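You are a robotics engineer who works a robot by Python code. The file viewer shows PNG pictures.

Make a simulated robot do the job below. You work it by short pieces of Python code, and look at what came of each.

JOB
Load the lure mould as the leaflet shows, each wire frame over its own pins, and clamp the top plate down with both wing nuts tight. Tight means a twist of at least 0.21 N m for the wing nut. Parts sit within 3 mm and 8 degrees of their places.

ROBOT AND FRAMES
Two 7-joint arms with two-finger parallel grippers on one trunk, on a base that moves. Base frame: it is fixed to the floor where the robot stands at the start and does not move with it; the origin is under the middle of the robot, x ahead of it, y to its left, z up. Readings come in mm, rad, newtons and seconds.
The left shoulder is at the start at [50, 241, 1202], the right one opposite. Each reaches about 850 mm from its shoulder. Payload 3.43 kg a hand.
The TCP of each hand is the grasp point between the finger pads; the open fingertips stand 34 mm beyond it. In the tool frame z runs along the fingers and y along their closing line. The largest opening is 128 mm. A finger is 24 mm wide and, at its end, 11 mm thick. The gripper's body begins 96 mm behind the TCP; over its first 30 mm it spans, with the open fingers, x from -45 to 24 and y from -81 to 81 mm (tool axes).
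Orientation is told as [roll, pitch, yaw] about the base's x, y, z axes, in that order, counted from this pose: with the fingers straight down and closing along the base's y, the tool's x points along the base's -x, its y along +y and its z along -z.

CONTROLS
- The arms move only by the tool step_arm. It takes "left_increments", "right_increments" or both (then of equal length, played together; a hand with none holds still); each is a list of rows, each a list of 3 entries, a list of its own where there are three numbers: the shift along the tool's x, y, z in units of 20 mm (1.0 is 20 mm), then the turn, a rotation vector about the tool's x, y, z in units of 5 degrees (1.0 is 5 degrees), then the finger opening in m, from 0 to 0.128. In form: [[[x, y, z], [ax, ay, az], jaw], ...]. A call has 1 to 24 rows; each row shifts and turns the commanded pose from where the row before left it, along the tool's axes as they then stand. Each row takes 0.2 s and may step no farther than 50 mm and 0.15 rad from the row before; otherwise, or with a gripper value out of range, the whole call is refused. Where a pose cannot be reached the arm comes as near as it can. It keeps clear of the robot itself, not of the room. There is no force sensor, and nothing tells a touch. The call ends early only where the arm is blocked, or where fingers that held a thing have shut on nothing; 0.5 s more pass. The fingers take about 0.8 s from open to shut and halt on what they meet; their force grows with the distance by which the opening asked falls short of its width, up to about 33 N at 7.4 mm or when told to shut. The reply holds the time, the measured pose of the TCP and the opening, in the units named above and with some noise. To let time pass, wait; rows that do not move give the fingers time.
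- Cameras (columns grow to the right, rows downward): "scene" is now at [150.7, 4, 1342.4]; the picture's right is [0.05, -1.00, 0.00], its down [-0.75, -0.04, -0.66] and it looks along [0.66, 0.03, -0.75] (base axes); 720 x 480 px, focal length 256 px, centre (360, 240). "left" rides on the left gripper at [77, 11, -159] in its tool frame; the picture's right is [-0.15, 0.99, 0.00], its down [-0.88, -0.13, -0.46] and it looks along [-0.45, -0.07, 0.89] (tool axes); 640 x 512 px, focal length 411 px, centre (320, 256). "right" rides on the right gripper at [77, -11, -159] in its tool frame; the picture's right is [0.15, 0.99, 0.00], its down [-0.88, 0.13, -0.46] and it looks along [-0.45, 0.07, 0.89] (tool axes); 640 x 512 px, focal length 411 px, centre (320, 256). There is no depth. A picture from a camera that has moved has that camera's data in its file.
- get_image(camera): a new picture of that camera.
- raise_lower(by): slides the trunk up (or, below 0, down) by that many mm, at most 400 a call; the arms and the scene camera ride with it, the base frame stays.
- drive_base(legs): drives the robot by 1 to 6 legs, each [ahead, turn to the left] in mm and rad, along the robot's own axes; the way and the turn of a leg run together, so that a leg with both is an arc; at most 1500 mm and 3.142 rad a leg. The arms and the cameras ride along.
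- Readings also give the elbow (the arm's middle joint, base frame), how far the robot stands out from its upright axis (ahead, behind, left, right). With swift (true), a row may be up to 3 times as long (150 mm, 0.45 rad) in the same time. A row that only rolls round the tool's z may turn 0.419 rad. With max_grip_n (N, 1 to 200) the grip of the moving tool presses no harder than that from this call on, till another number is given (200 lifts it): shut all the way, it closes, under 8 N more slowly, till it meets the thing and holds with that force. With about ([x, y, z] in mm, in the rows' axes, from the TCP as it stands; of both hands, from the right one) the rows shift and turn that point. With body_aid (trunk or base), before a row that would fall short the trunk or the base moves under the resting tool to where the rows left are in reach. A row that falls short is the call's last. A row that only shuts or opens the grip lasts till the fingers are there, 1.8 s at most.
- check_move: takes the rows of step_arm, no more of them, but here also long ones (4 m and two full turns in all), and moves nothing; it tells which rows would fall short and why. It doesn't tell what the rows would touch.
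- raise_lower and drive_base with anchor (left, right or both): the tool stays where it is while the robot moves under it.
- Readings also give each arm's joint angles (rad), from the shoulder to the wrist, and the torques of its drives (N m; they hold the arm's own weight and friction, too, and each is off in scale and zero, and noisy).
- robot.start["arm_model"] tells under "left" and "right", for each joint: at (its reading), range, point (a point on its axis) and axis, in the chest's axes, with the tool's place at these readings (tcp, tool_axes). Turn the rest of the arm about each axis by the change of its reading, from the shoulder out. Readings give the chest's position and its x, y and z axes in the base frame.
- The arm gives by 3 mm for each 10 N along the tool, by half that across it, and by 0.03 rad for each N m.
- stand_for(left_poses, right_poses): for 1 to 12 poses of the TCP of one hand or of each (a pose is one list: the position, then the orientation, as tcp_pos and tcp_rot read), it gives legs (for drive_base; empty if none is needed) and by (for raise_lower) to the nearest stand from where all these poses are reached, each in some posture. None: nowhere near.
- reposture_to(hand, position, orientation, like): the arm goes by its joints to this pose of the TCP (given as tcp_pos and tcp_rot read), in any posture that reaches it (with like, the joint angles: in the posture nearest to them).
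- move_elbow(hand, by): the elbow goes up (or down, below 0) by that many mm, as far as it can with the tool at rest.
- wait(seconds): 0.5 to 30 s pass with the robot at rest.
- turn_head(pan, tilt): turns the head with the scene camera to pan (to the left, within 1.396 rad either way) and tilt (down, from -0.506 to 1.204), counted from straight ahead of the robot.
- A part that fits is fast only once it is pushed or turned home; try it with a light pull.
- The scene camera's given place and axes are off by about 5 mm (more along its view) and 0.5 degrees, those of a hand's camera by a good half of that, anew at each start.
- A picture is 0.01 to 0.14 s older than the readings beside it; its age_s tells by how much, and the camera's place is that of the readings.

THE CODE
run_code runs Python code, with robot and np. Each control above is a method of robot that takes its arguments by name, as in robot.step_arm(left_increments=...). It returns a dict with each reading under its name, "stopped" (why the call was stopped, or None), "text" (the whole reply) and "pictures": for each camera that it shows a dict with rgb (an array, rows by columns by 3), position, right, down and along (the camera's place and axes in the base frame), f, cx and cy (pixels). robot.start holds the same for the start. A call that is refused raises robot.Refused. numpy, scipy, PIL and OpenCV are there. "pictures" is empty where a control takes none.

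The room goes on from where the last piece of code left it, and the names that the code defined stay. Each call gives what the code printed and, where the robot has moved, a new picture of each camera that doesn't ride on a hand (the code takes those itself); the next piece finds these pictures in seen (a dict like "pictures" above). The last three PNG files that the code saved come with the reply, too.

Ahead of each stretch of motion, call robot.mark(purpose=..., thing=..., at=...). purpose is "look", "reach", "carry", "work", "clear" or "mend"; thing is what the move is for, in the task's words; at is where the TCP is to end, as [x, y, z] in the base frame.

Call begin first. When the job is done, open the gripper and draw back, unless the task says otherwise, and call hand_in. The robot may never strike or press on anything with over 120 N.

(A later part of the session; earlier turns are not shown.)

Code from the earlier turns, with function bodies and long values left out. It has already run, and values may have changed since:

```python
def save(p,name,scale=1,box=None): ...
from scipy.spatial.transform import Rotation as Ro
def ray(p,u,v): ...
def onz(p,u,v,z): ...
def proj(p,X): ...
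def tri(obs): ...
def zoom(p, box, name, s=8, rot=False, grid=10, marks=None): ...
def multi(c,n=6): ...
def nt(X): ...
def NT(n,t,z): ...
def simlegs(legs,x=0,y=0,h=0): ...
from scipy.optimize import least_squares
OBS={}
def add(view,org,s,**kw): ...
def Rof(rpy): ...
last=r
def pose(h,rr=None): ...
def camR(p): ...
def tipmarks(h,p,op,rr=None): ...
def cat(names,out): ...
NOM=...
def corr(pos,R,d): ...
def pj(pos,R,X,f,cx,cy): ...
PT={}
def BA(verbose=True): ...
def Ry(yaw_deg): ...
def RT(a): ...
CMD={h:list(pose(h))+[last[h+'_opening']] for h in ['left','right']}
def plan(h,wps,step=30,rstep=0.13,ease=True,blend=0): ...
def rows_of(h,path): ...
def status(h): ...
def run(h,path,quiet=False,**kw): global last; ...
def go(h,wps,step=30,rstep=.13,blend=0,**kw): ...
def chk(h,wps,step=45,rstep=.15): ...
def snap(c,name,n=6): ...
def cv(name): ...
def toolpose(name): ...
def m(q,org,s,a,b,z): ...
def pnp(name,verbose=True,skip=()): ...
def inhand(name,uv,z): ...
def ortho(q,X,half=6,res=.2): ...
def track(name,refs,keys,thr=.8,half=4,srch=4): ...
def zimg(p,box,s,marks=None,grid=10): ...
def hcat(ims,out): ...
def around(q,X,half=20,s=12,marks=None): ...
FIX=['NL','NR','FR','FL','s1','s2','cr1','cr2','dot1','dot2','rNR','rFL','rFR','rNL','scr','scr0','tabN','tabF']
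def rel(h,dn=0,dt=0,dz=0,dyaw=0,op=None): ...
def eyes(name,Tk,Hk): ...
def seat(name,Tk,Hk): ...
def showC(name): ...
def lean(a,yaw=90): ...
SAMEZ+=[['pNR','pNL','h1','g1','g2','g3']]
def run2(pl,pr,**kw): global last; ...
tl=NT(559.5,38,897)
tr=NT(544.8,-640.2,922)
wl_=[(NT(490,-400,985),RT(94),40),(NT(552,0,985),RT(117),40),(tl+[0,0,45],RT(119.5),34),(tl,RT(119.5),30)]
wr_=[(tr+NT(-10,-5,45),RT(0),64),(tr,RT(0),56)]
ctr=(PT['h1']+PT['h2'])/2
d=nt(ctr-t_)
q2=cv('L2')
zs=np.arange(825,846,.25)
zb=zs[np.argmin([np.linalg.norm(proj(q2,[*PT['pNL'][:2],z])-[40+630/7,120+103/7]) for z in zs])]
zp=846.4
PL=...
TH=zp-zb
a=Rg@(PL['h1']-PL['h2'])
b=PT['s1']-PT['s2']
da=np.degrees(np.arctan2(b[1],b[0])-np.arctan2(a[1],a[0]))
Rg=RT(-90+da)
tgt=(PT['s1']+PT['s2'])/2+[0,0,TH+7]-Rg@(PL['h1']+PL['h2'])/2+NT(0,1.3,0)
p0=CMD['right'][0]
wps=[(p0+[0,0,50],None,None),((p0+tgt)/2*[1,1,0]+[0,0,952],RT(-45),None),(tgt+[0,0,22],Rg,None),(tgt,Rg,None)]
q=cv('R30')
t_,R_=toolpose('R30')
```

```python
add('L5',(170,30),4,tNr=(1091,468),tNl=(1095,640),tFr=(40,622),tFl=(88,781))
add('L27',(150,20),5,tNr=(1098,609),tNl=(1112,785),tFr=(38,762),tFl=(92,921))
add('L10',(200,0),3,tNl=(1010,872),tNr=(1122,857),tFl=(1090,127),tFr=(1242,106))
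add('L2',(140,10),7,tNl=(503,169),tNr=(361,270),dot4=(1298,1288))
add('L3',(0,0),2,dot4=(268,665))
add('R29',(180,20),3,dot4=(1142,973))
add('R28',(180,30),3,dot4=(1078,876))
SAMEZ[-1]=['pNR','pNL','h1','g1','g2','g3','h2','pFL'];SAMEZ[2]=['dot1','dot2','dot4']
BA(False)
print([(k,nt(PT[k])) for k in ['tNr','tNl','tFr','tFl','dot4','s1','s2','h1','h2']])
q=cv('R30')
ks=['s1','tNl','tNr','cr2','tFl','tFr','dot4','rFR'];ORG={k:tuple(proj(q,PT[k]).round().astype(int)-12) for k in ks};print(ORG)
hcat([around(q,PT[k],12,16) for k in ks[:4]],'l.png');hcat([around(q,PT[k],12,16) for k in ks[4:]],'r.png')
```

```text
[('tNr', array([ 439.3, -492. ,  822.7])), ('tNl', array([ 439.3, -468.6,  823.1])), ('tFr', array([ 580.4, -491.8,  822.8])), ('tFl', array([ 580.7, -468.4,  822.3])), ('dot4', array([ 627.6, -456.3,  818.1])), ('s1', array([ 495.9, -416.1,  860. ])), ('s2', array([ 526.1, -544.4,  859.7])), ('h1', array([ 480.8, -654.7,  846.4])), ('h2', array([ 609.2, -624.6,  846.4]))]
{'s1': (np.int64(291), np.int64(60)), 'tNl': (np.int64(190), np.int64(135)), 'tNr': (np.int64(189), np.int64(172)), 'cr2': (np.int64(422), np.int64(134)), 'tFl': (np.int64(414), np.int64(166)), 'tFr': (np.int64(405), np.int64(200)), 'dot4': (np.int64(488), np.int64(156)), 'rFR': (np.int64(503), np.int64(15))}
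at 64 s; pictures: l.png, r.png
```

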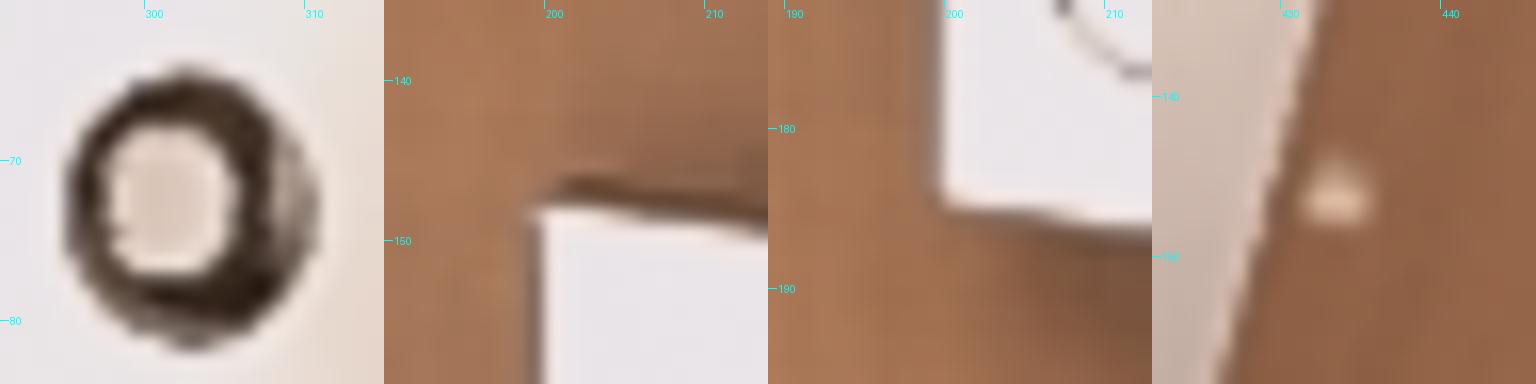

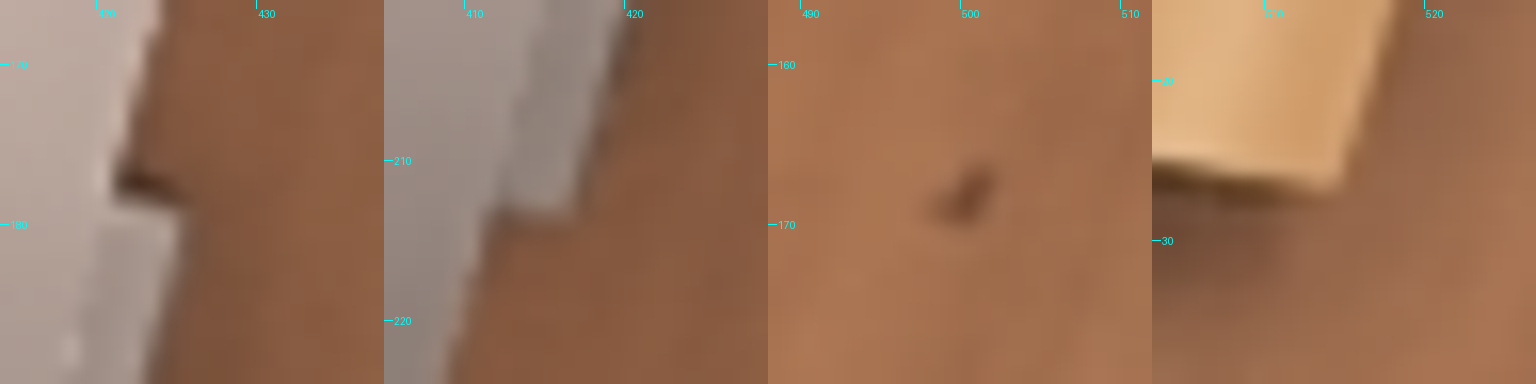

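```python
for k,(a,b) in zip(ks,[(170,200),(541-384,205),(942-768,207),(1336-1152,198),(183,211),(572-384,215),(968-768,199),(1340-1152,187)]):
    add('R30',ORG[k],16,**{k:(a,b)})
BA(False);pnp('R30')
PL={k:inhand('R29',(180+a/3,20+b/3),PT['h1'][2]) for k,(a,b) in dict(h1=(369,159),h2=(440,897),g1=(212,412),g2=(430,398),g3=(656,386),pNR=(128,34),pNL=(809,144)).items()}
def holes(name):
    t_,R_=toolpose(name)
    for h,s in [('h1','s1'),('h2','s2'),('pNR','NL'),('pNL','FL')]:
        X=t_+R_@(PL[h]+[0,0,TH]);print(h,nt(X),'need',nt(PT[s]-X))
    q=cv(name)
    hcat([around(q,t_+R_@PL['h1'],14,14,marks=[t_+R_@PL['h1'],PT['s1']]),around(q,t_+R_@PL['h2'],14,14,marks=[t_+R_@PL['h2'],PT['s2']]),zimg(multi('scene'),(305,275,410,355),7)],'l.png')
holes('R30')
```

```text
R30 dv [ 0.43 -0.05  1.32] res {'s1': [-0.1, -0.0], 'cr2': [0.0, -0.0], 'rFR': [0.1, 0.4], 'tNr': [-0.0, -0.1], 'tNl': [0.2, 0.2], 'tFr': [-0.3, -0.2], 'tFl': [0.3, -0.3], 'dot4': [-0.1, 0.0]}
 tool [ 510.4 -480.6  922.7] rot vs cmd [-0.02 -0.32 -0.13]
h1 [ 497.1 -415.2  866.3] need [-1.1 -1.  -6.2]
h2 [ 527.  -543.6  866.8] need [-0.9 -0.8 -7. ]
pNR [ 461.6 -404.1  865.9] need [ -1.   -0.9 -31.7]
pNL [ 560.2 -404.1  866.8] need [ -0.9  -0.9 -32.6]
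at 64 s; pictures: l.png
```

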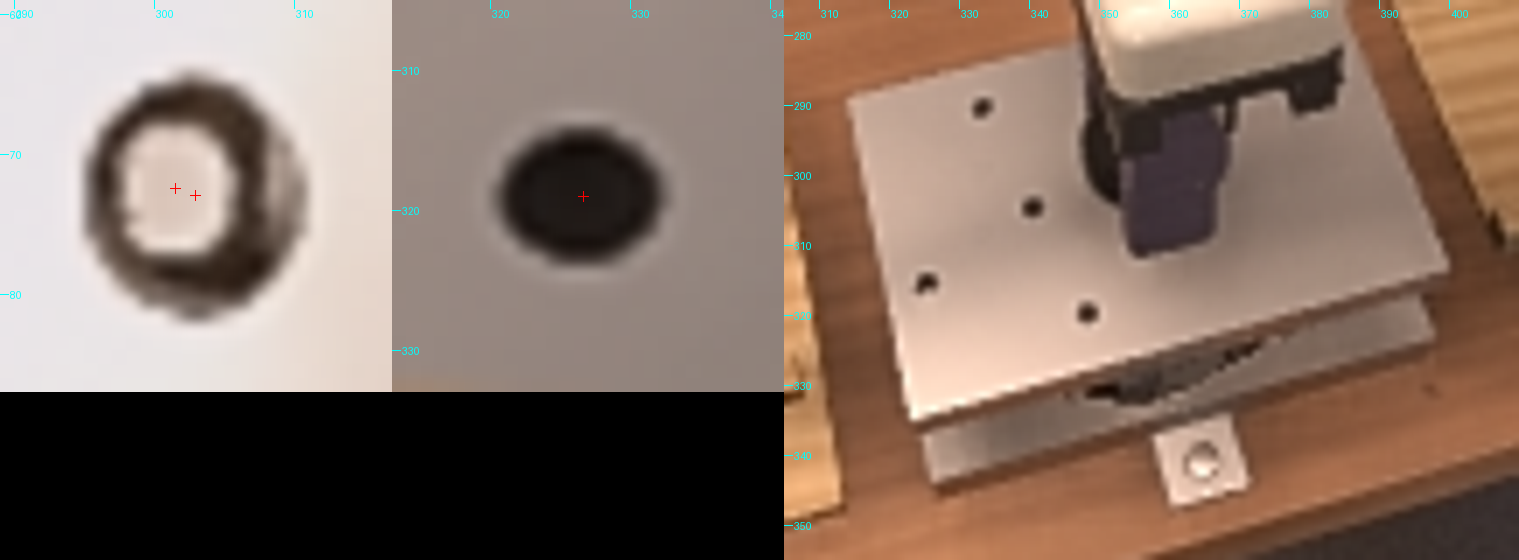

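```python
go('right',[rel('right',-1.0,-.9,-5.5,0)],step=3)
snap('right','R31');track('R31',['R30'],ks,half=2.6,srch=3);holes('R31')
```

```text
right meas [ 509.1 -482.1  915.6] cmd [ 508.8 -481.3  917.4] rot err [ 0.01 -0.18 -0.19] open 31.3 q [1.377, 0.131, -1.518, 1.653, -1.766, 1.611, -0.442] tq [11.95, -1.31, 8.6, 0.05, -0.04, -0.03, 0.15] t 64.7 stopped None
R31 dv [ 0.52 -0.23  0.67] res {'s1': [0.2, -0.2], 'cr2': [0.0, -0.1], 'rFR': [0.1, 0.3], 'tNr': [0.0, 0.1], 'tNl': [0.0, 0.1], 'tFr': [-0.7, 0.1], 'tFl': [0.2, -0.4], 'dot4': [0.1, -0.1]}
 tool [ 509.1 -481.3  916.5] rot vs cmd [-0.   -0.16 -0.12]
h1 [ 495.6 -415.8  860.2] need [ 0.3 -0.4 -0.1]
h2 [ 525.5 -544.2  860.5] need [ 0.6 -0.2 -0.8]
pNR [ 460.2 -404.7  860. ] need [  0.5  -0.3 -25.8]
pNL [ 558.7 -404.7  860.7] need [  0.6  -0.3 -26.4]
at 65 s; pictures: scene, l.png
```

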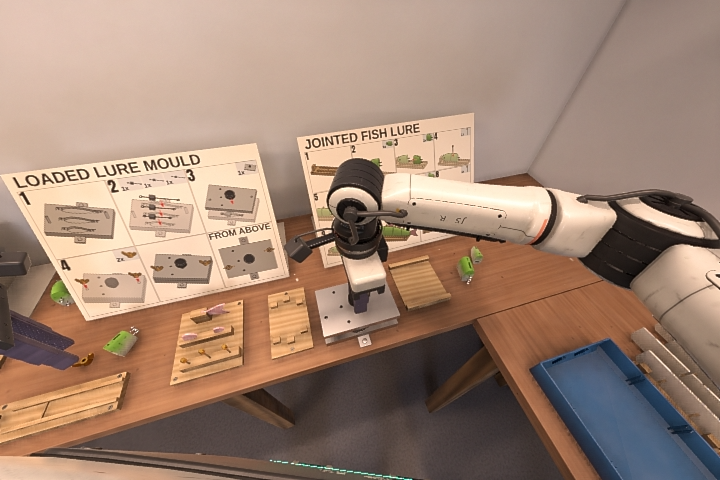

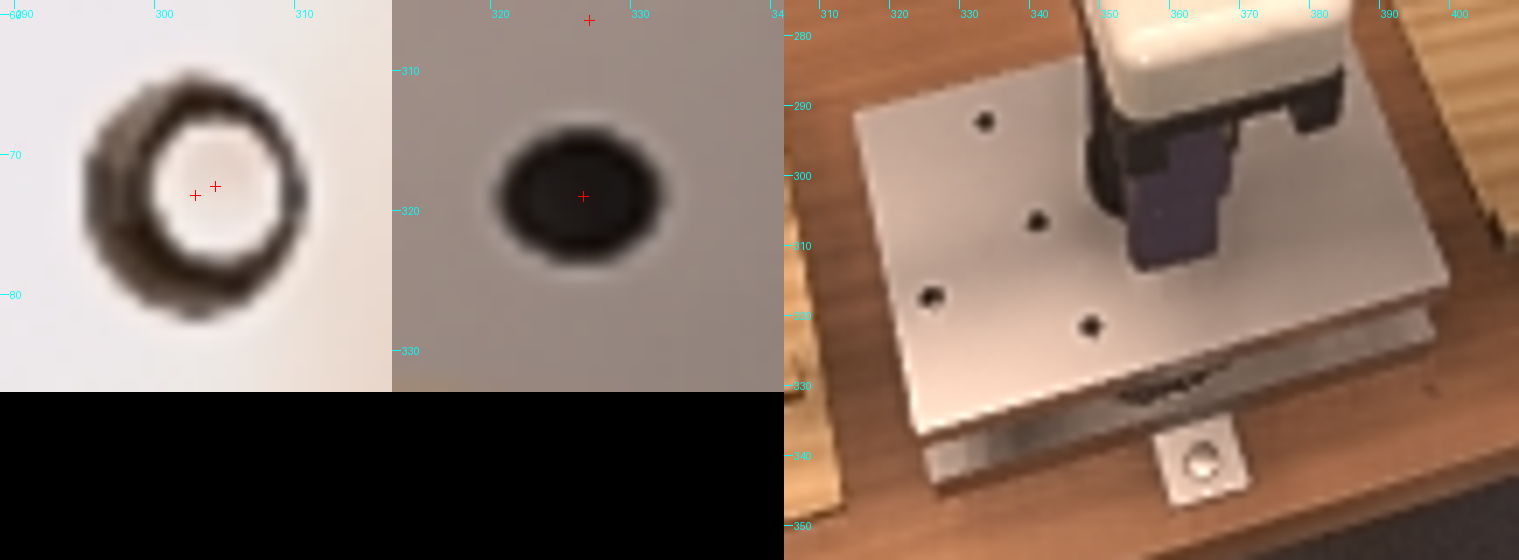

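```python
go('right',[rel('right',.4,-.2,-6,0)],step=2)
snap('right','R32');track('R32',['R30'],ks,half=2.6,srch=3);holes('R32')
```

```text
right meas [ 509.1 -481.7  911.7] cmd [ 509.2 -481.5  911.4] rot err [ 0.05 -0.29 -0.19] open 31.3 q [1.37, 0.131, -1.525, 1.648, -1.773, 1.602, -0.445] tq [11.88, -1.32, 8.74, 0.38, -0.03, -0.14, 0.11] t 65.9 stopped None
R32 dv [ 0.4  -0.89  1.31] res {'s1': [0.3, -0.2], 'cr2': [0.1, -0.1], 'rFR': [0.1, 0.5], 'tNr': [0.0, 0.2], 'tNl': [-0.0, 0.2], 'tFr': [-0.5, -0.3], 'tFl': [-0.0, -0.3], 'dot4': [0.1, -0.1]}
 tool [ 509.7 -481.5  911.6] rot vs cmd [ 0.07 -0.22 -0.09]
h1 [ 496.3 -415.9  855.4] need [-0.3 -0.2  4.7]
h2 [ 526.3 -544.4  855.6] need [-0.1 -0.   4.2]
pNR [ 460.8 -404.9  855.1] need [ -0.2  -0.1 -20.9]
pNL [ 559.4 -404.8  855.9] need [ -0.1  -0.2 -21.6]
at 66 s; pictures: scene, l.png
```

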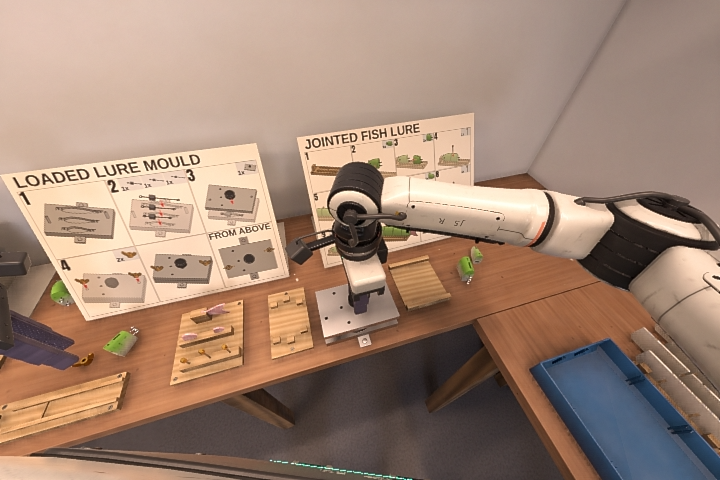

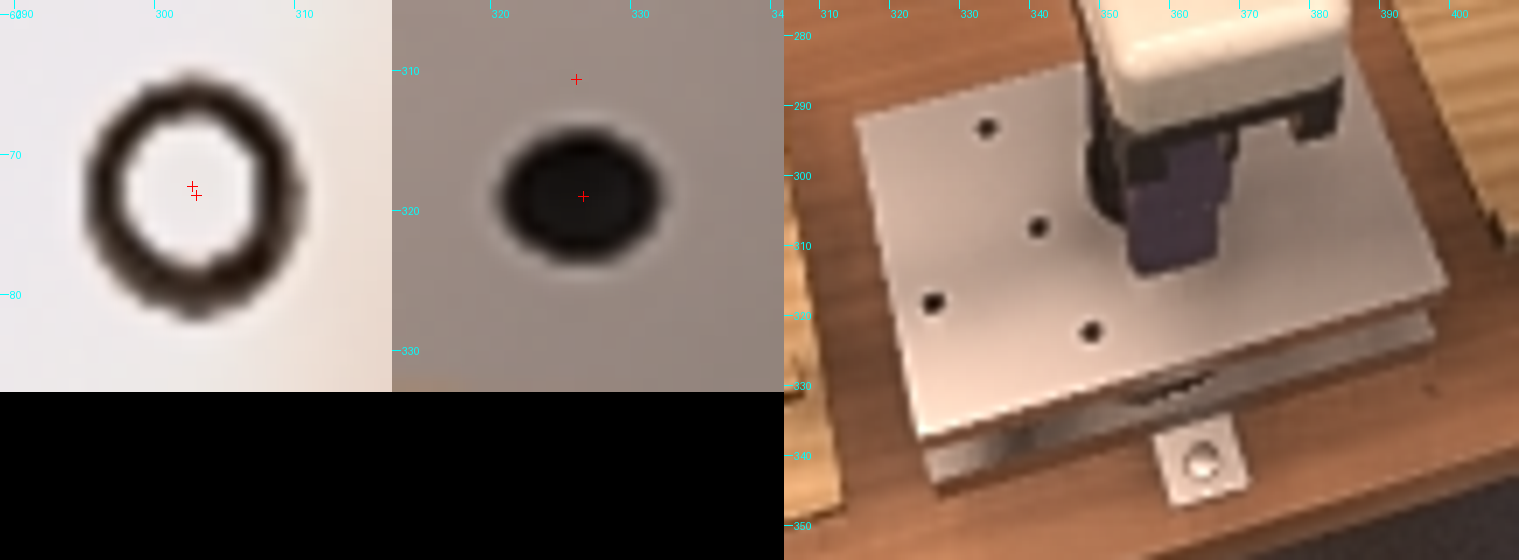

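```python
go('right',[rel('right',-.1,-.1,-24,0)],step=4)
snap('right','R33');track('R33',['R30'],ks[1:],half=2.6,srch=3);holes('R33')
zoom(cv('R33'),(180,10,480,360),'r.png',3,grid=20)
```

```text
right meas [ 510. -481.  891.] cmd [ 509.1 -481.6  887.4] rot err [-0.05 -0.02 -0.07] open 31.3 q [1.337, 0.126, -1.557, 1.621, -1.805, 1.569, -0.459] tq [9.27, -2.24, 7.06, 0.94, 0.42, -0.77, 0.2] t 67.6 stopped None
R33 dv [1.35 0.24 1.35] res {'cr2': [0.1, -0.1], 'rFR': [0.3, 0.5], 'tNr': [0.1, 0.1], 'tNl': [-0.0, 0.2], 'tFr': [-0.4, -0.2], 'tFl': [0.1, -0.5], 'dot4': [-0.0, -0.2]}
 tool [ 510.2 -481.3  889.7] rot vs cmd [ 0.03 -0.17 -0.04]
h1 [ 496.6 -415.7  833.5] need [-0.7 -0.4 26.6]
h2 [ 526.7 -544.2  833.7] need [-0.6 -0.3 26.1]
pNR [ 461.2 -404.7  833.2] need [-0.5 -0.2  1. ]
pNL [ 559.7 -404.6  833.9] need [-0.4 -0.4  0.4]
at 68 s; pictures: scene, l.png, r.png
```

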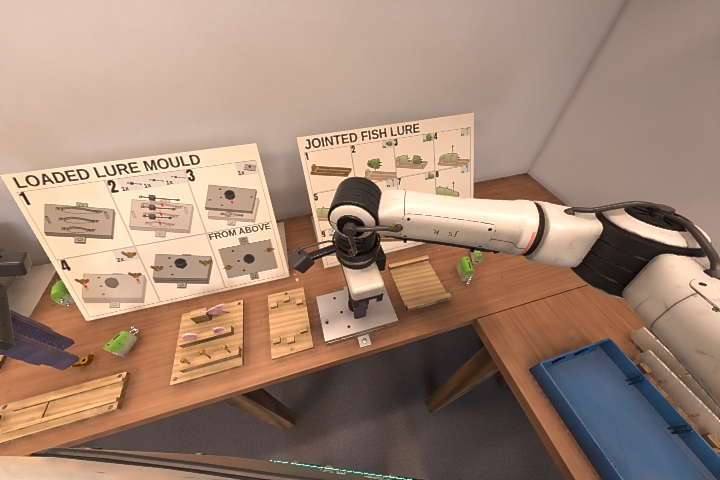

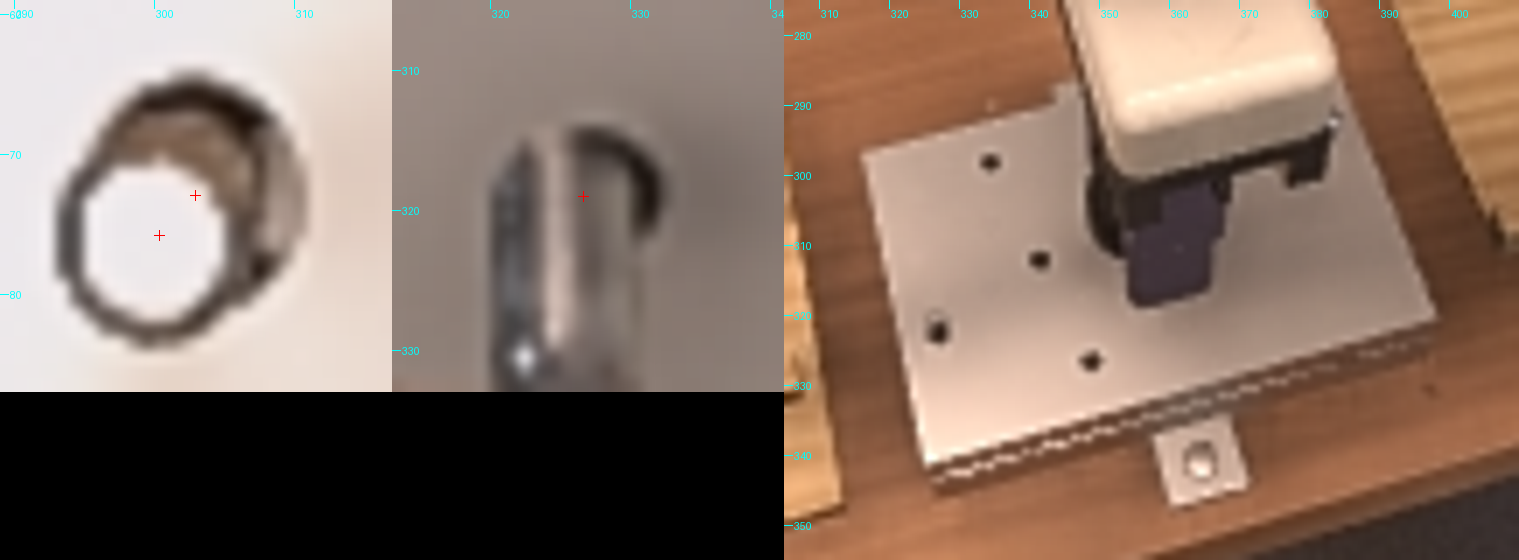

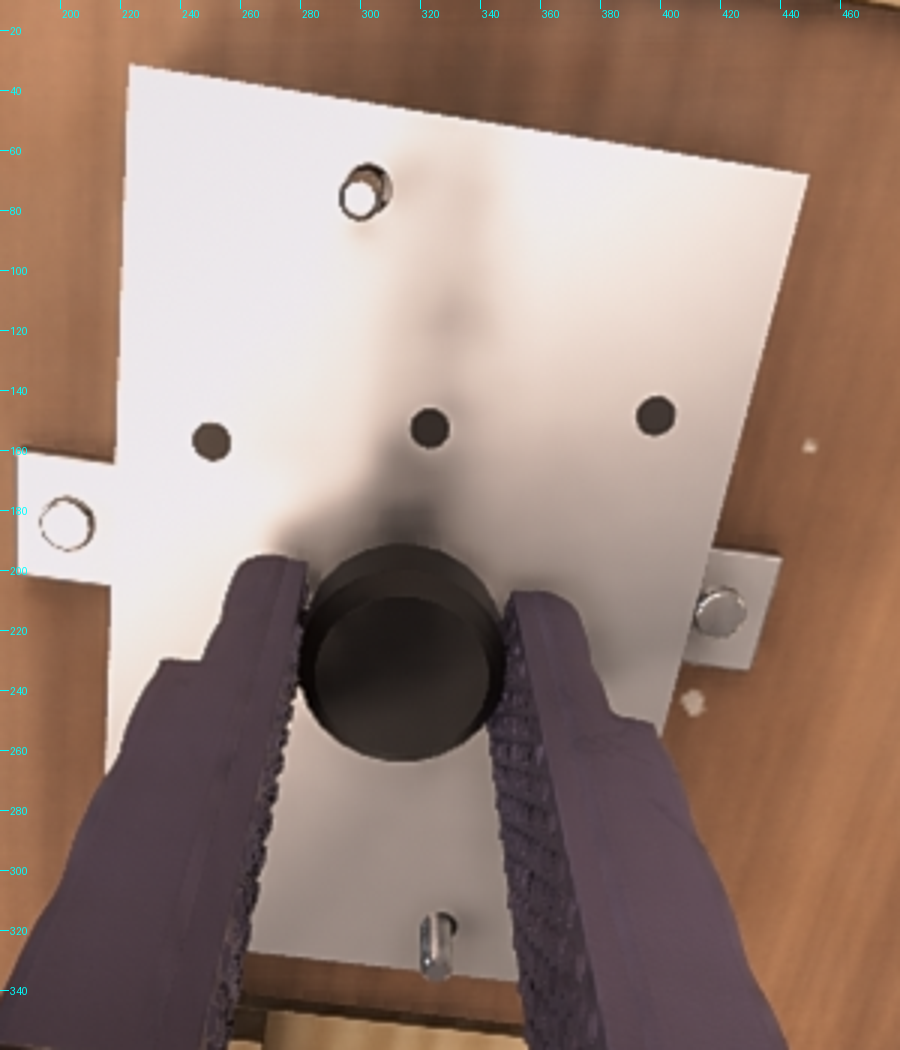

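```python
AM=robot.start['arm_model']
def fk(h,qj):
    M=AM[h];R=np.eye(3);t=np.zeros(3);pts=[];axs=[]
    for a,p,q0,qq in zip(M['axis'],M['point'],M['at'],qj):
        a=np.array(a)/np.linalg.norm(a);p=np.array(p);pts.append(R@p+t);axs.append(R@a)
        Rj=Ro.from_rotvec(a*(qq-q0)).as_matrix();t=R@(p-Rj@p)+t;R=R@Rj
    C=np.array(last['chest axes']).T;c=np.array(last['chest position'])
    return C@(R@np.array(M['tcp'])+t)+c,C@R@np.array(M['tool_axes']).T,[C@p+c for p in pts],[C@a for a in axs]
def ik(h,p,R,q0):
    def f(x):
        a,b,_,_=fk(h,x);return np.concatenate([(a-p),300*Ro.from_matrix(b.T@R).as_rotvec(),(x-q0)*.5])
    return least_squares(f,q0).x
def ikpath(h,path):
    x=np.array(last[h+'_joint angles'])
    for p,R,o in path: x=ik(h,p,R,x)
    return x.round(2)
def lookpose(h,C,T,roll):
    d=T-C;d/=np.linalg.norm(d);dn=np.array([0,0,1.])-d*d[2];dn/=np.linalg.norm(dn)
    Rc=np.array([np.cross(dn,d),dn,d]).T@Ro.from_euler('z',roll,degrees=True).as_matrix()
    R=Ro.from_matrix(Rc@NOM[h][1].T).as_matrix();return C-R@NOM[h][0],R
p0=CMD['right'][0]
for roll in [0,30,60,90]:
    pp,RR=lookpose('right',NT(330,-750,1075),NT(510,-485,860),roll)
    body=[pp+RR@np.array([x,y,z]) for x in(-45,24) for y in(-81,0,81) for z in(-96,-150)]
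    tips=[pp+RR@np.array([0,y,35]) for y in(-75,75)]
    print(roll,nt(pp),nt(RR[:,2]*100),np.degrees(Ro.from_matrix(RR@CMD['right'][1].T).magnitude()).round(),ikpath('right',plan('right',[(p0+[0,0,50],None,None),(pp,RR,None)])),min(np.linalg.norm((b-PT['s2'])[:2]) for b in body).round(),[nt(x) for x in tips])
```

```text
0 [ 411.4 -630.2  973.1] [ 27.2  40.1 -87.5] 139.0 [ 1.45  1.15 -1.52  2.3  -1.54  1.06 -3.23] 149.0 [array([ 476.9, -665.8,  937.2]), array([ 365. , -566.5,  947.8])]
30 [ 410.  -628.9  973.6] [ 10.3  55.7 -82.4] 117.0 [ 1.22  1.09 -1.29  2.11 -1.28  1.21 -3.03] 136.0 [array([ 446.1, -667.2,  909.7]), array([ 381.1, -551.6,  979.8])]
60 [ 409.2 -627.4  974.7] [  1.7  72.8 -68.5] 99.0 [ 1.03  1.06 -1.13  1.95 -1.07  1.29 -2.79] 122.0 [array([ 409.5, -653.3,  896.1]), array([ 410.1, -550.5, 1005.4])]
90 [ 409.4 -626.2  976.3] [  3.8  86.8 -49.6] 84.0 [ 0.84  1.07 -1.    1.85 -0.89  1.27 -2.52] 148.0 [array([ 377.1, -628. ,  900.2]), array([ 444.4, -563.7, 1017.8])]
at 68 s; pictures: none, as the robot has not moved
```

```python
pp,RR=lookpose('right',NT(330,-750,1075),NT(510,-480,860),85)
wps=[(p0+[0,0,55],None,80),(pp,RR,110)]
qq=ikpath('right',plan('right',wps));print(qq,[nt(x) for x in fk('right',qq)[2][3:6]],'leaflet',nt(onz(cv('S1'),560,37,1088)),nt(onz(cv('S1'),503,143,818)))
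chk('right',wps)
robot.mark(purpose="clear",thing="top plate",at=pp.tolist())
p_,R_,_=rel('right',0,0,2)
run('right',[(p_,R_,60),(p_,R_,60)],quiet=True)
go('right',wps,step=22,blend=1)
snap('right','R34');track('R34',['R2','R28','L27'],['tNl','tNr','dot1','rNR','rFR','rFL','rNL','dot4','dot2'],half=4,srch=5)
q=cv('R34');zoom(q,(160,100,480,380),'r.png',4,grid=20,marks=[proj(q,PT[k]) for k in FIX+['tNl','tNr']])
```

```text
[ 0.87  1.06 -1.02  1.86 -0.92  1.29 -2.57] [array([ 112.7, -902.7, 1103.1]), array([ 209.8, -890.6, 1097.9]), array([ 403.5, -826.6, 1100.9])] leaflet [  -81.1 -1115.1  1088. ] [  -57.8 -1005.3   818. ]
every row is in reach
right meas [ 408.9 -625.8  977.2] cmd [ 408.6 -625.2  976.9] rot err [ 0.25 -0.19 -0.03] open 109.6 q [0.874, 1.065, -1.031, 1.864, -0.908, 1.274, -2.585] tq [7.37, 5.28, 7.4, 1.4, 1.25, -0.28, 0.17] t 72.2 stopped None
R34 dv [-0.72  0.67  0.05] res {'dot1': [-0.4, -0.1], 'rNR': [0.2, -0.0], 'tNr': [0.2, 0.1], 'tNl': [-0.1, 0.4], 'dot4': [0.0, -0.2]}
 tool [ 407.3 -626.6  977.2] rot vs cmd [ 0.23 -0.33 -0.11]
at 72 s; pictures: scene, r.png
```

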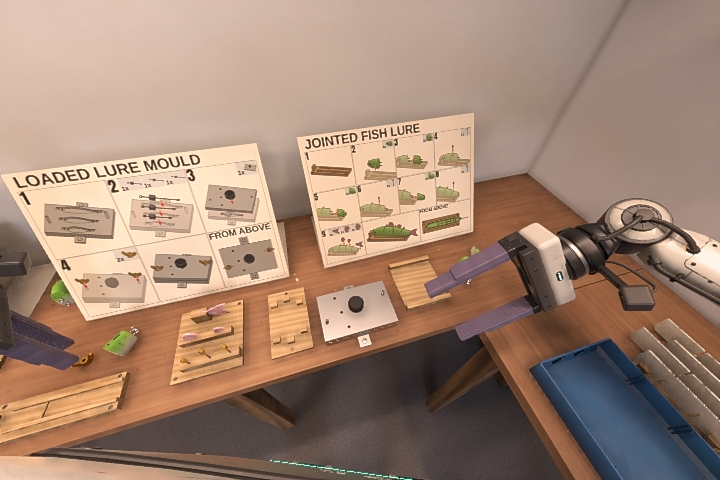

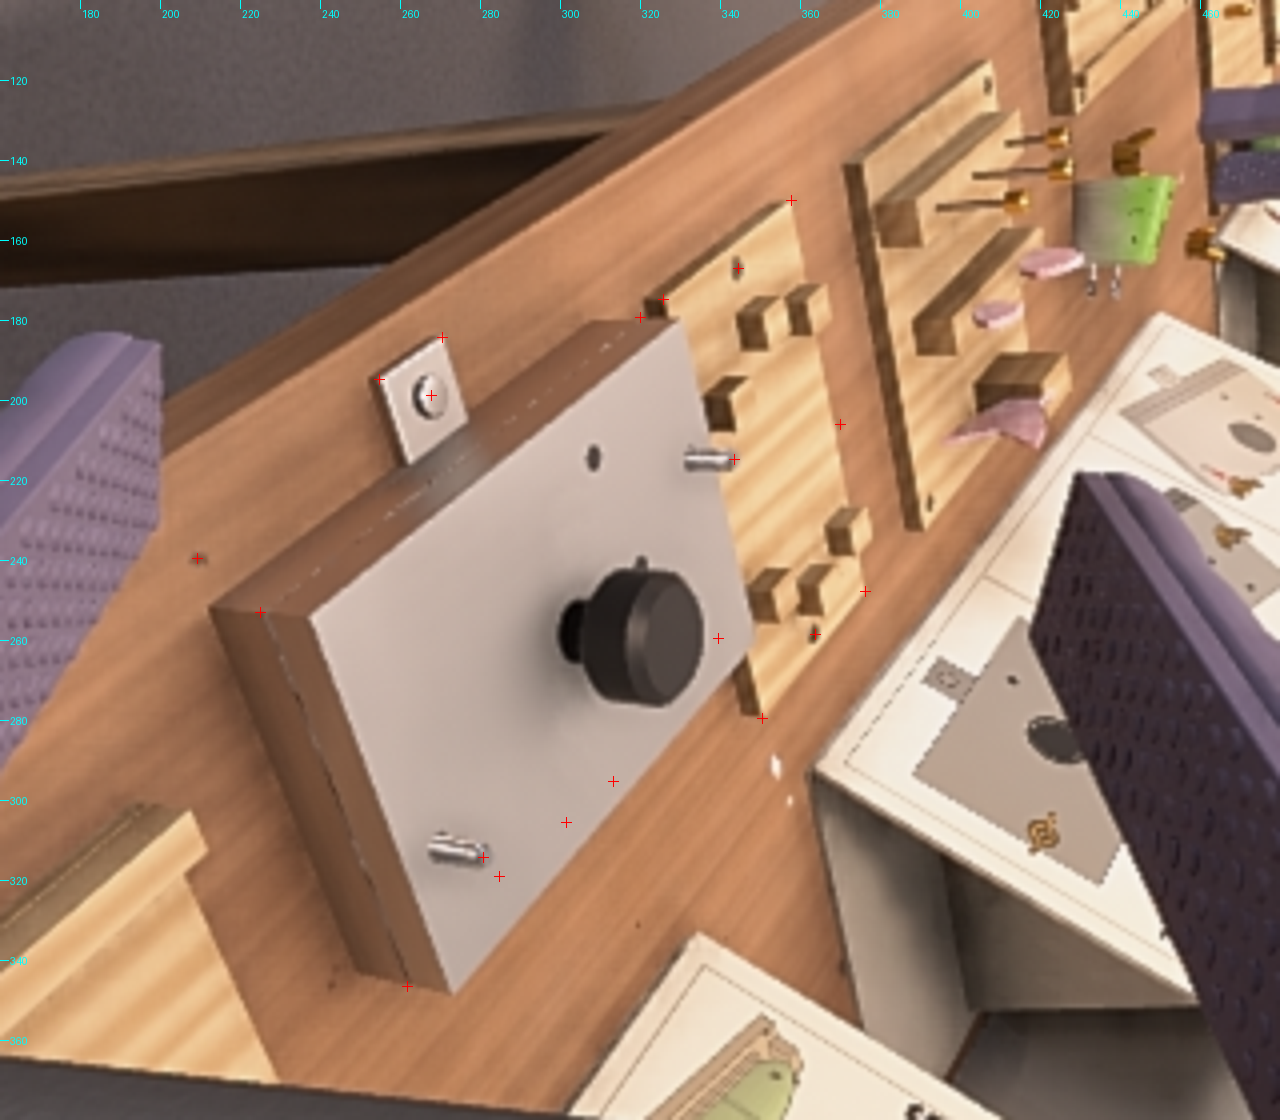

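```python
for v in ['L8','L14']: track(v,['L5'],FIX)
print(PT['NL'][2],PT['dot2'][2])
q=cv('L28');t_,R_=toolpose('L28')
N=onz(q,250+597/9,150+484/9,830.5);Na=onz(q,250+570/9,150+311/9,836.5);Nb=onz(q,250+624/9,150+715/9,836.5)
print(nt(N),nt((Na+Nb)/2),np.linalg.norm(Na-Nb),R_.T@(N-t_),R_.T@(Na-Nb))
v=R_.T@(Na-Nb);dy=-np.degrees(np.arctan2(v[1],v[0]));d=nt(N-t_);print(d,dy,nt(t_))
dz=856.0-t_[2]
robot.mark(purpose="reach",thing="first wing nut",at=rel('left',d[0],d[1],dz)[0].tolist())
go('left',[rel('left',d[0],d[1],dz,dy,24)],step=14)
snap('left','L35');q=cv('L35');t_,R_=toolpose('L35');print(nt(t_))
zoom(q,(260,165,380,285),'l.png',9,marks=[proj(q,t_+R_@[0,0,t_[2]-830.5]),proj(q,N)])
```

```text
L8 dv [ 0.06 -0.29  0.15] res {'NL': [-0.2, -0.0], 'FR': [-0.2, 0.0], 's2': [0.2, -0.0], 'cr1': [0.0, 0.0], 'cr2': [-0.2, -0.0], 'rNR': [0.1, 0.1], 'tabN': [-0.1, 0.1], 'tabF': [0.2, -0.2]}
 tool [ 510.6 -465.7  869.2] rot vs cmd [-0.13 -0.1   0.01]
L14 dv [0.04 0.39 0.41] res {'NL': [-0.2, -0.1], 'FR': [-0.1, 0.1], 'cr1': [0.1, -0.1], 'cr2': [-0.2, -0.1], 'rNR': [0.4, -0.1], 'tabN': [0.0, 0.3]}
 tool [ 545.  -462.2  869.4] rot vs cmd [-0.38 -0.06  0.33]
834.2236326246123 818.3297273150645
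[560.2  37.2 830.5] [560.1  37.3 836.5] 27.357260164362966 [-0.33638288 -1.20571337 66.55726326] [27.35055089  0.6686631   0.10974945]
[  0.8   0.5 -66.6] -1.4004815926472474 [559.4  36.7 897.1]
left meas [558.8  37.6 856.9] cmd [560.3  38.5 855.9] rot err [0.23 0.18 0.2 ] open 24.0 q [1.635, 1.929, -1.979, 1.976, -1.738, 1.265, -0.611] tq [2.16, -2.2, 5.91, 0.39, -0.1, 0.06, -0.04] t 73.4 stopped None
[559.9  36.5 856.5]
at 73 s; pictures: scene, l.png
```

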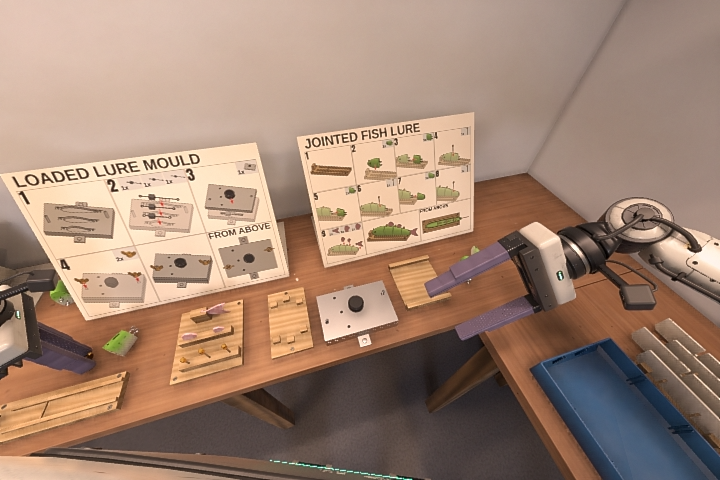

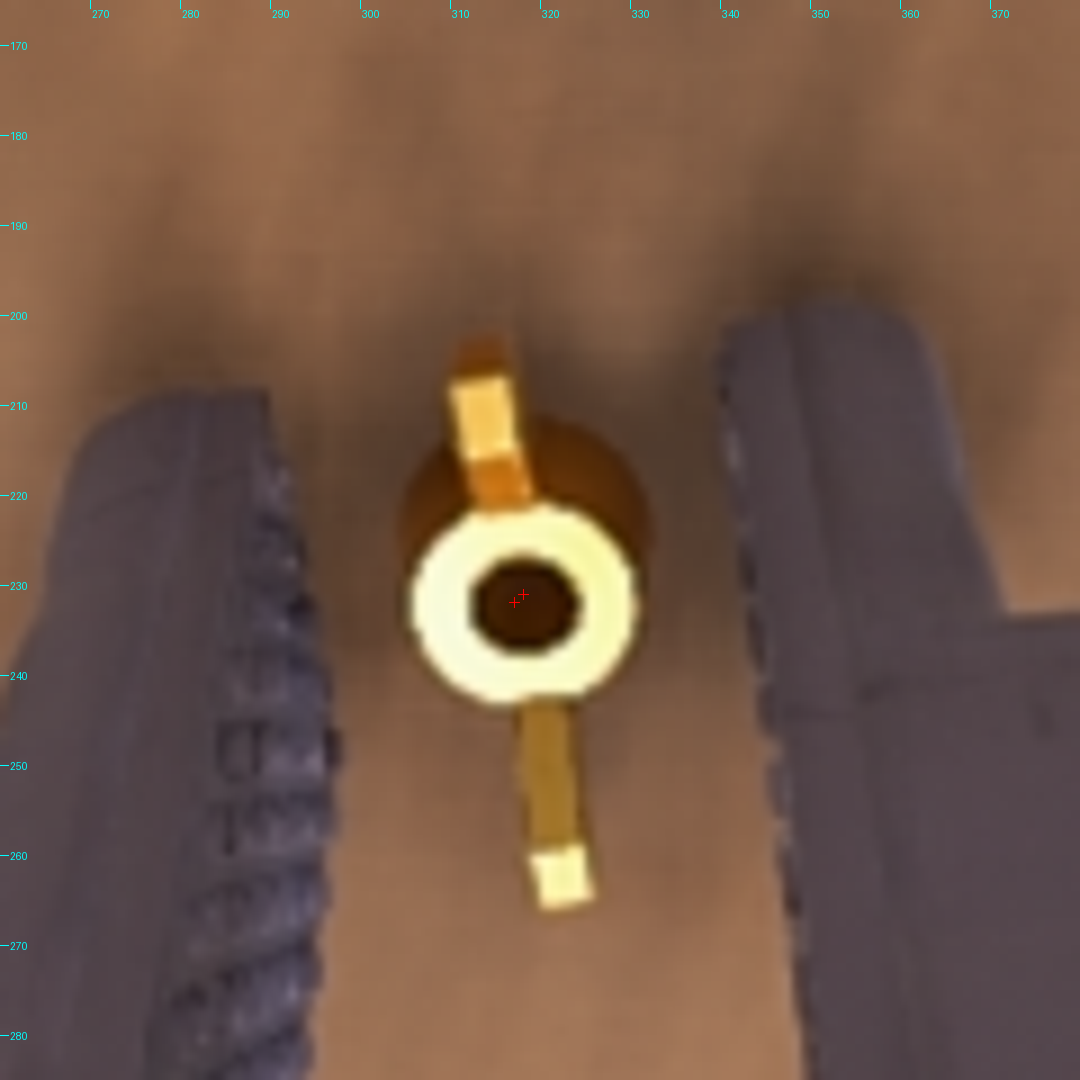

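```python
go('left',[(None,None,0)],max_grip_n=22)
snap('left','L36');q=cv('L36');t_,R_=toolpose('L36');zg=t_[2];print(zg)
im0=zimg(q,(280,180,360,280),8)
nb=zg-818.3   # nut base along tool z
tgt=PT['s1']+[0,0,nb+6]+NT(0,1.0,0)
p0=CMD['left'][0]
wps=[(p0+[0,0,75],RT(121),None),(NT(548,-40,965),RT(143),None),(NT(500,-385,960),RT(222),None),(tgt+[0,0,22],RT(236),None),(tgt,RT(236),None)]
print(ikpath('left',plan('left',wps)))
robot.mark(purpose="carry",thing="first wing nut",at=(tgt-[0,0,6]).tolist())
go('left',wps,step=28,rstep=.145,blend=1)
snap('left','L37');track('L37',['L10','L16','L3'],['rNR','rFL','rFR','rNL','scr','scr0','cr2','tNl','tNr','tFl','dot4','tabF','dot2'])
q=cv('L37');t_,R_=toolpose('L37')
hcat([im0,zimg(q,(280,180,360,280),8,marks=[proj(q,PT['s1'])])],'l.png')
zoom(q,(100,0,600,380),'r.png',3,grid=20,marks=[proj(q,PT[k]) for k in FIX])
```

```text
left meas [558.7  37.7 856.9] cmd [560.3  38.5 855.9] rot err [0.19 0.22 0.2 ] open 12.7 q [1.637, 1.929, -1.979, 1.976, -1.738, 1.265, -0.613] tq [1.89, -2.46, 5.71, 0.04, -0.03, 0.02, -0.01] t 74.9 stopped None
856.3543304597665
[ 1.56  0.56 -1.77  2.07 -1.68  1.4   2.89]
left meas [ 493.9 -417.9  903.9] cmd [ 495.9 -415.1  904.2] rot err [0.18 0.02 0.23] open 12.7 q [1.562, 0.539, -1.778, 2.066, -1.677, 1.391, 2.904] tq [11.98, -1.06, 5.82, 0.19, -0.13, -0.04, -0.05] t 79.7 stopped None
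L37 dv [-0.41  0.35  0.42] res {'cr2': [-0.4, 0.0], 'rNR': [0.7, -0.8], 'rNL': [-0.1, 0.3], 'scr0': [-0.1, -0.0], 'tabF': [0.2, 0.3], 'tNr': [0.1, 0.1], 'tNl': [-0.4, 0.1], 'tFl': [-0.3, 0.6], 'dot4': [0.3, -0.5]}
 tool [ 495.4 -417.3  903.8] rot vs cmd [0.1  0.06 0.12]
at 80 s; pictures: scene, l.png, r.png
```

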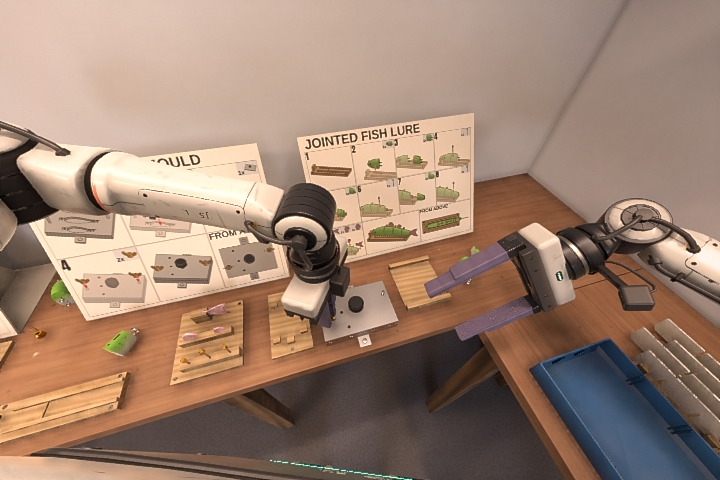

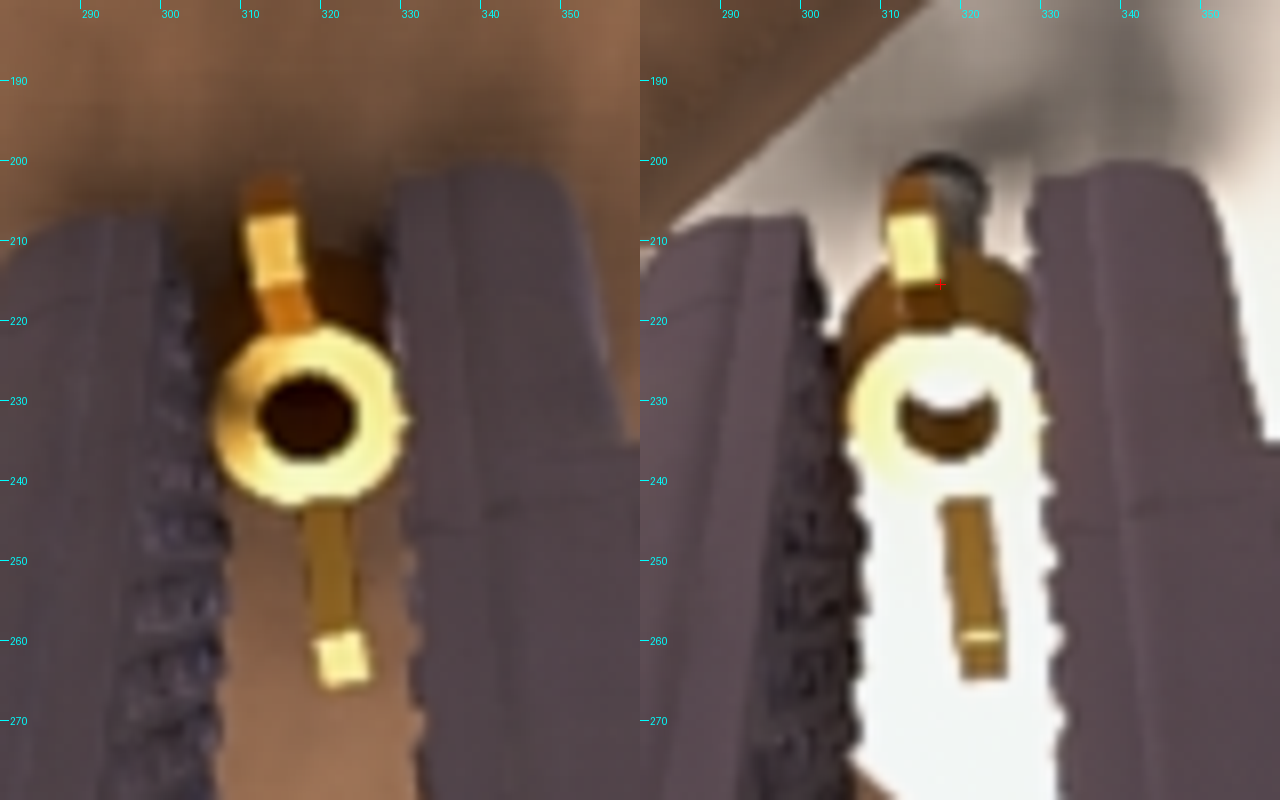

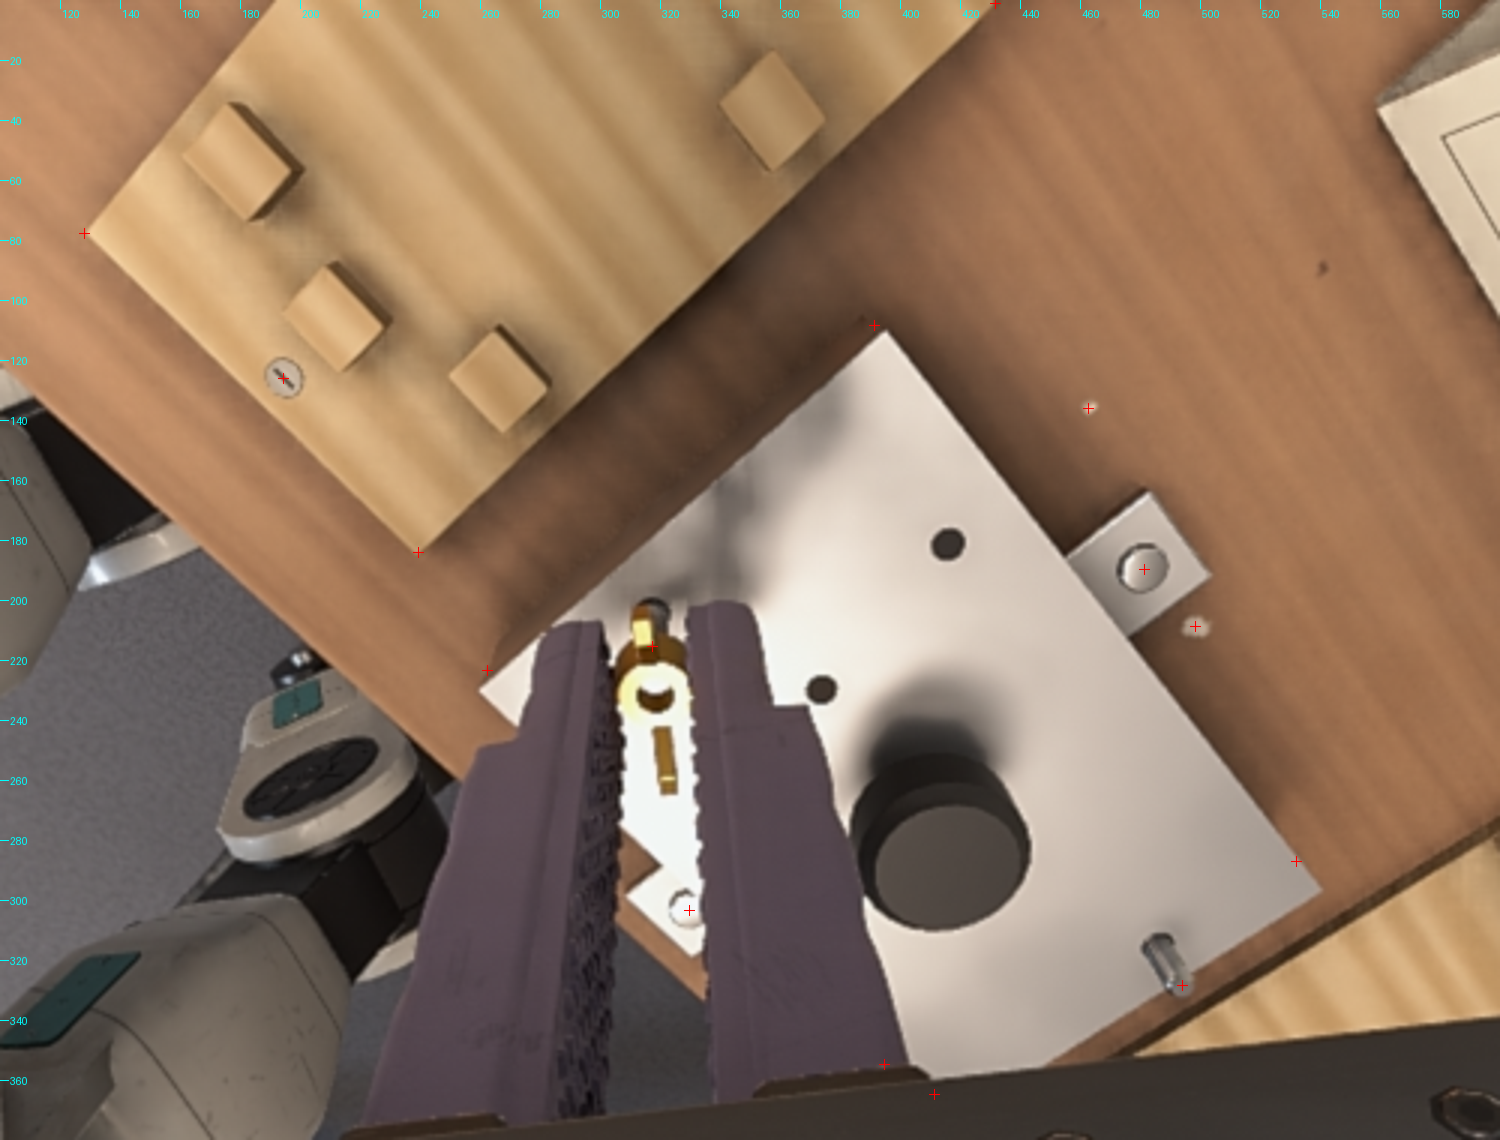

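```python
NB=inhand('L36',(317.6,224.7),818.3);NTp=inhand('L36',(318.4,232),828.3);print(NB,NTp)
TK=['rNR','rFL','rFR','rNL','scr','scr0','cr2','cr1','tNl','tNr','tFl','tFr','dot4','tabF','tabN','dot2','dot1']
def nutview(name,s,refs=('L37','L10','L16','L3','L5','L27','L21')):
    snap('left',name);track(name,refs,TK)
    q=cv(name);t_,R_=toolpose(name);X=t_+R_@NB
    print('nut base (if unmoved in hand)',nt(X),'need',nt(PT[s]-X))
    snap('right','Rx');track('Rx',['R34'],['tNl','tNr','dot1','rNR','dot4'],half=4,srch=5);qr=cv('Rx')
    for k in OBS: OBS[k].pop('Rx',None)
    hcat([zimg(q,(278,185,358,280),8,marks=[proj(q,PT[s]),proj(q,t_+R_@NTp)]),around(qr,PT[s],32,12,marks=[PT[s],X,PT[s]-[0,0,13.5]]).rotate(90)],'l.png')
nutview('L38','s1')
```

```text
[-1.62805955 -0.53952381 38.05991956] [-1.43365441 -0.06874275 28.05868046]
L38 dv [-0.4   0.35  0.51] res {'cr1': [-0.0, -0.0], 'cr2': [-0.4, -0.0], 'rNR': [0.7, -0.8], 'rNL': [-0.1, 0.3], 'scr0': [-0.1, -0.1], 'tabF': [0.2, 0.3], 'tNr': [0.1, 0.1], 'tNl': [-0.4, 0.1], 'tFr': [-0.3, 0.1], 'tFl': [-0.3, 0.5], 'dot4': [0.3, -0.6]}
 tool [ 495.3 -417.3  903.7] rot vs cmd [0.11 0.06 0.11]
nut base (if unmoved in hand) [ 494.  -418.3  865.6] need [ 2.   2.2 -5.5]
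Rx dv [-1.25  1.16 -0.74] res {'dot1': [-0.6, 0.1], 'rNR': [0.2, -0.2], 'tNr': [0.1, 0.1], 'tNl': [-0.1, 0.2], 'dot4': [0.3, 0.0]}
 tool [ 407.8 -625.4  976.9] rot vs cmd [ 0.08 -0.3  -0.27]
at 80 s; pictures: l.png
```

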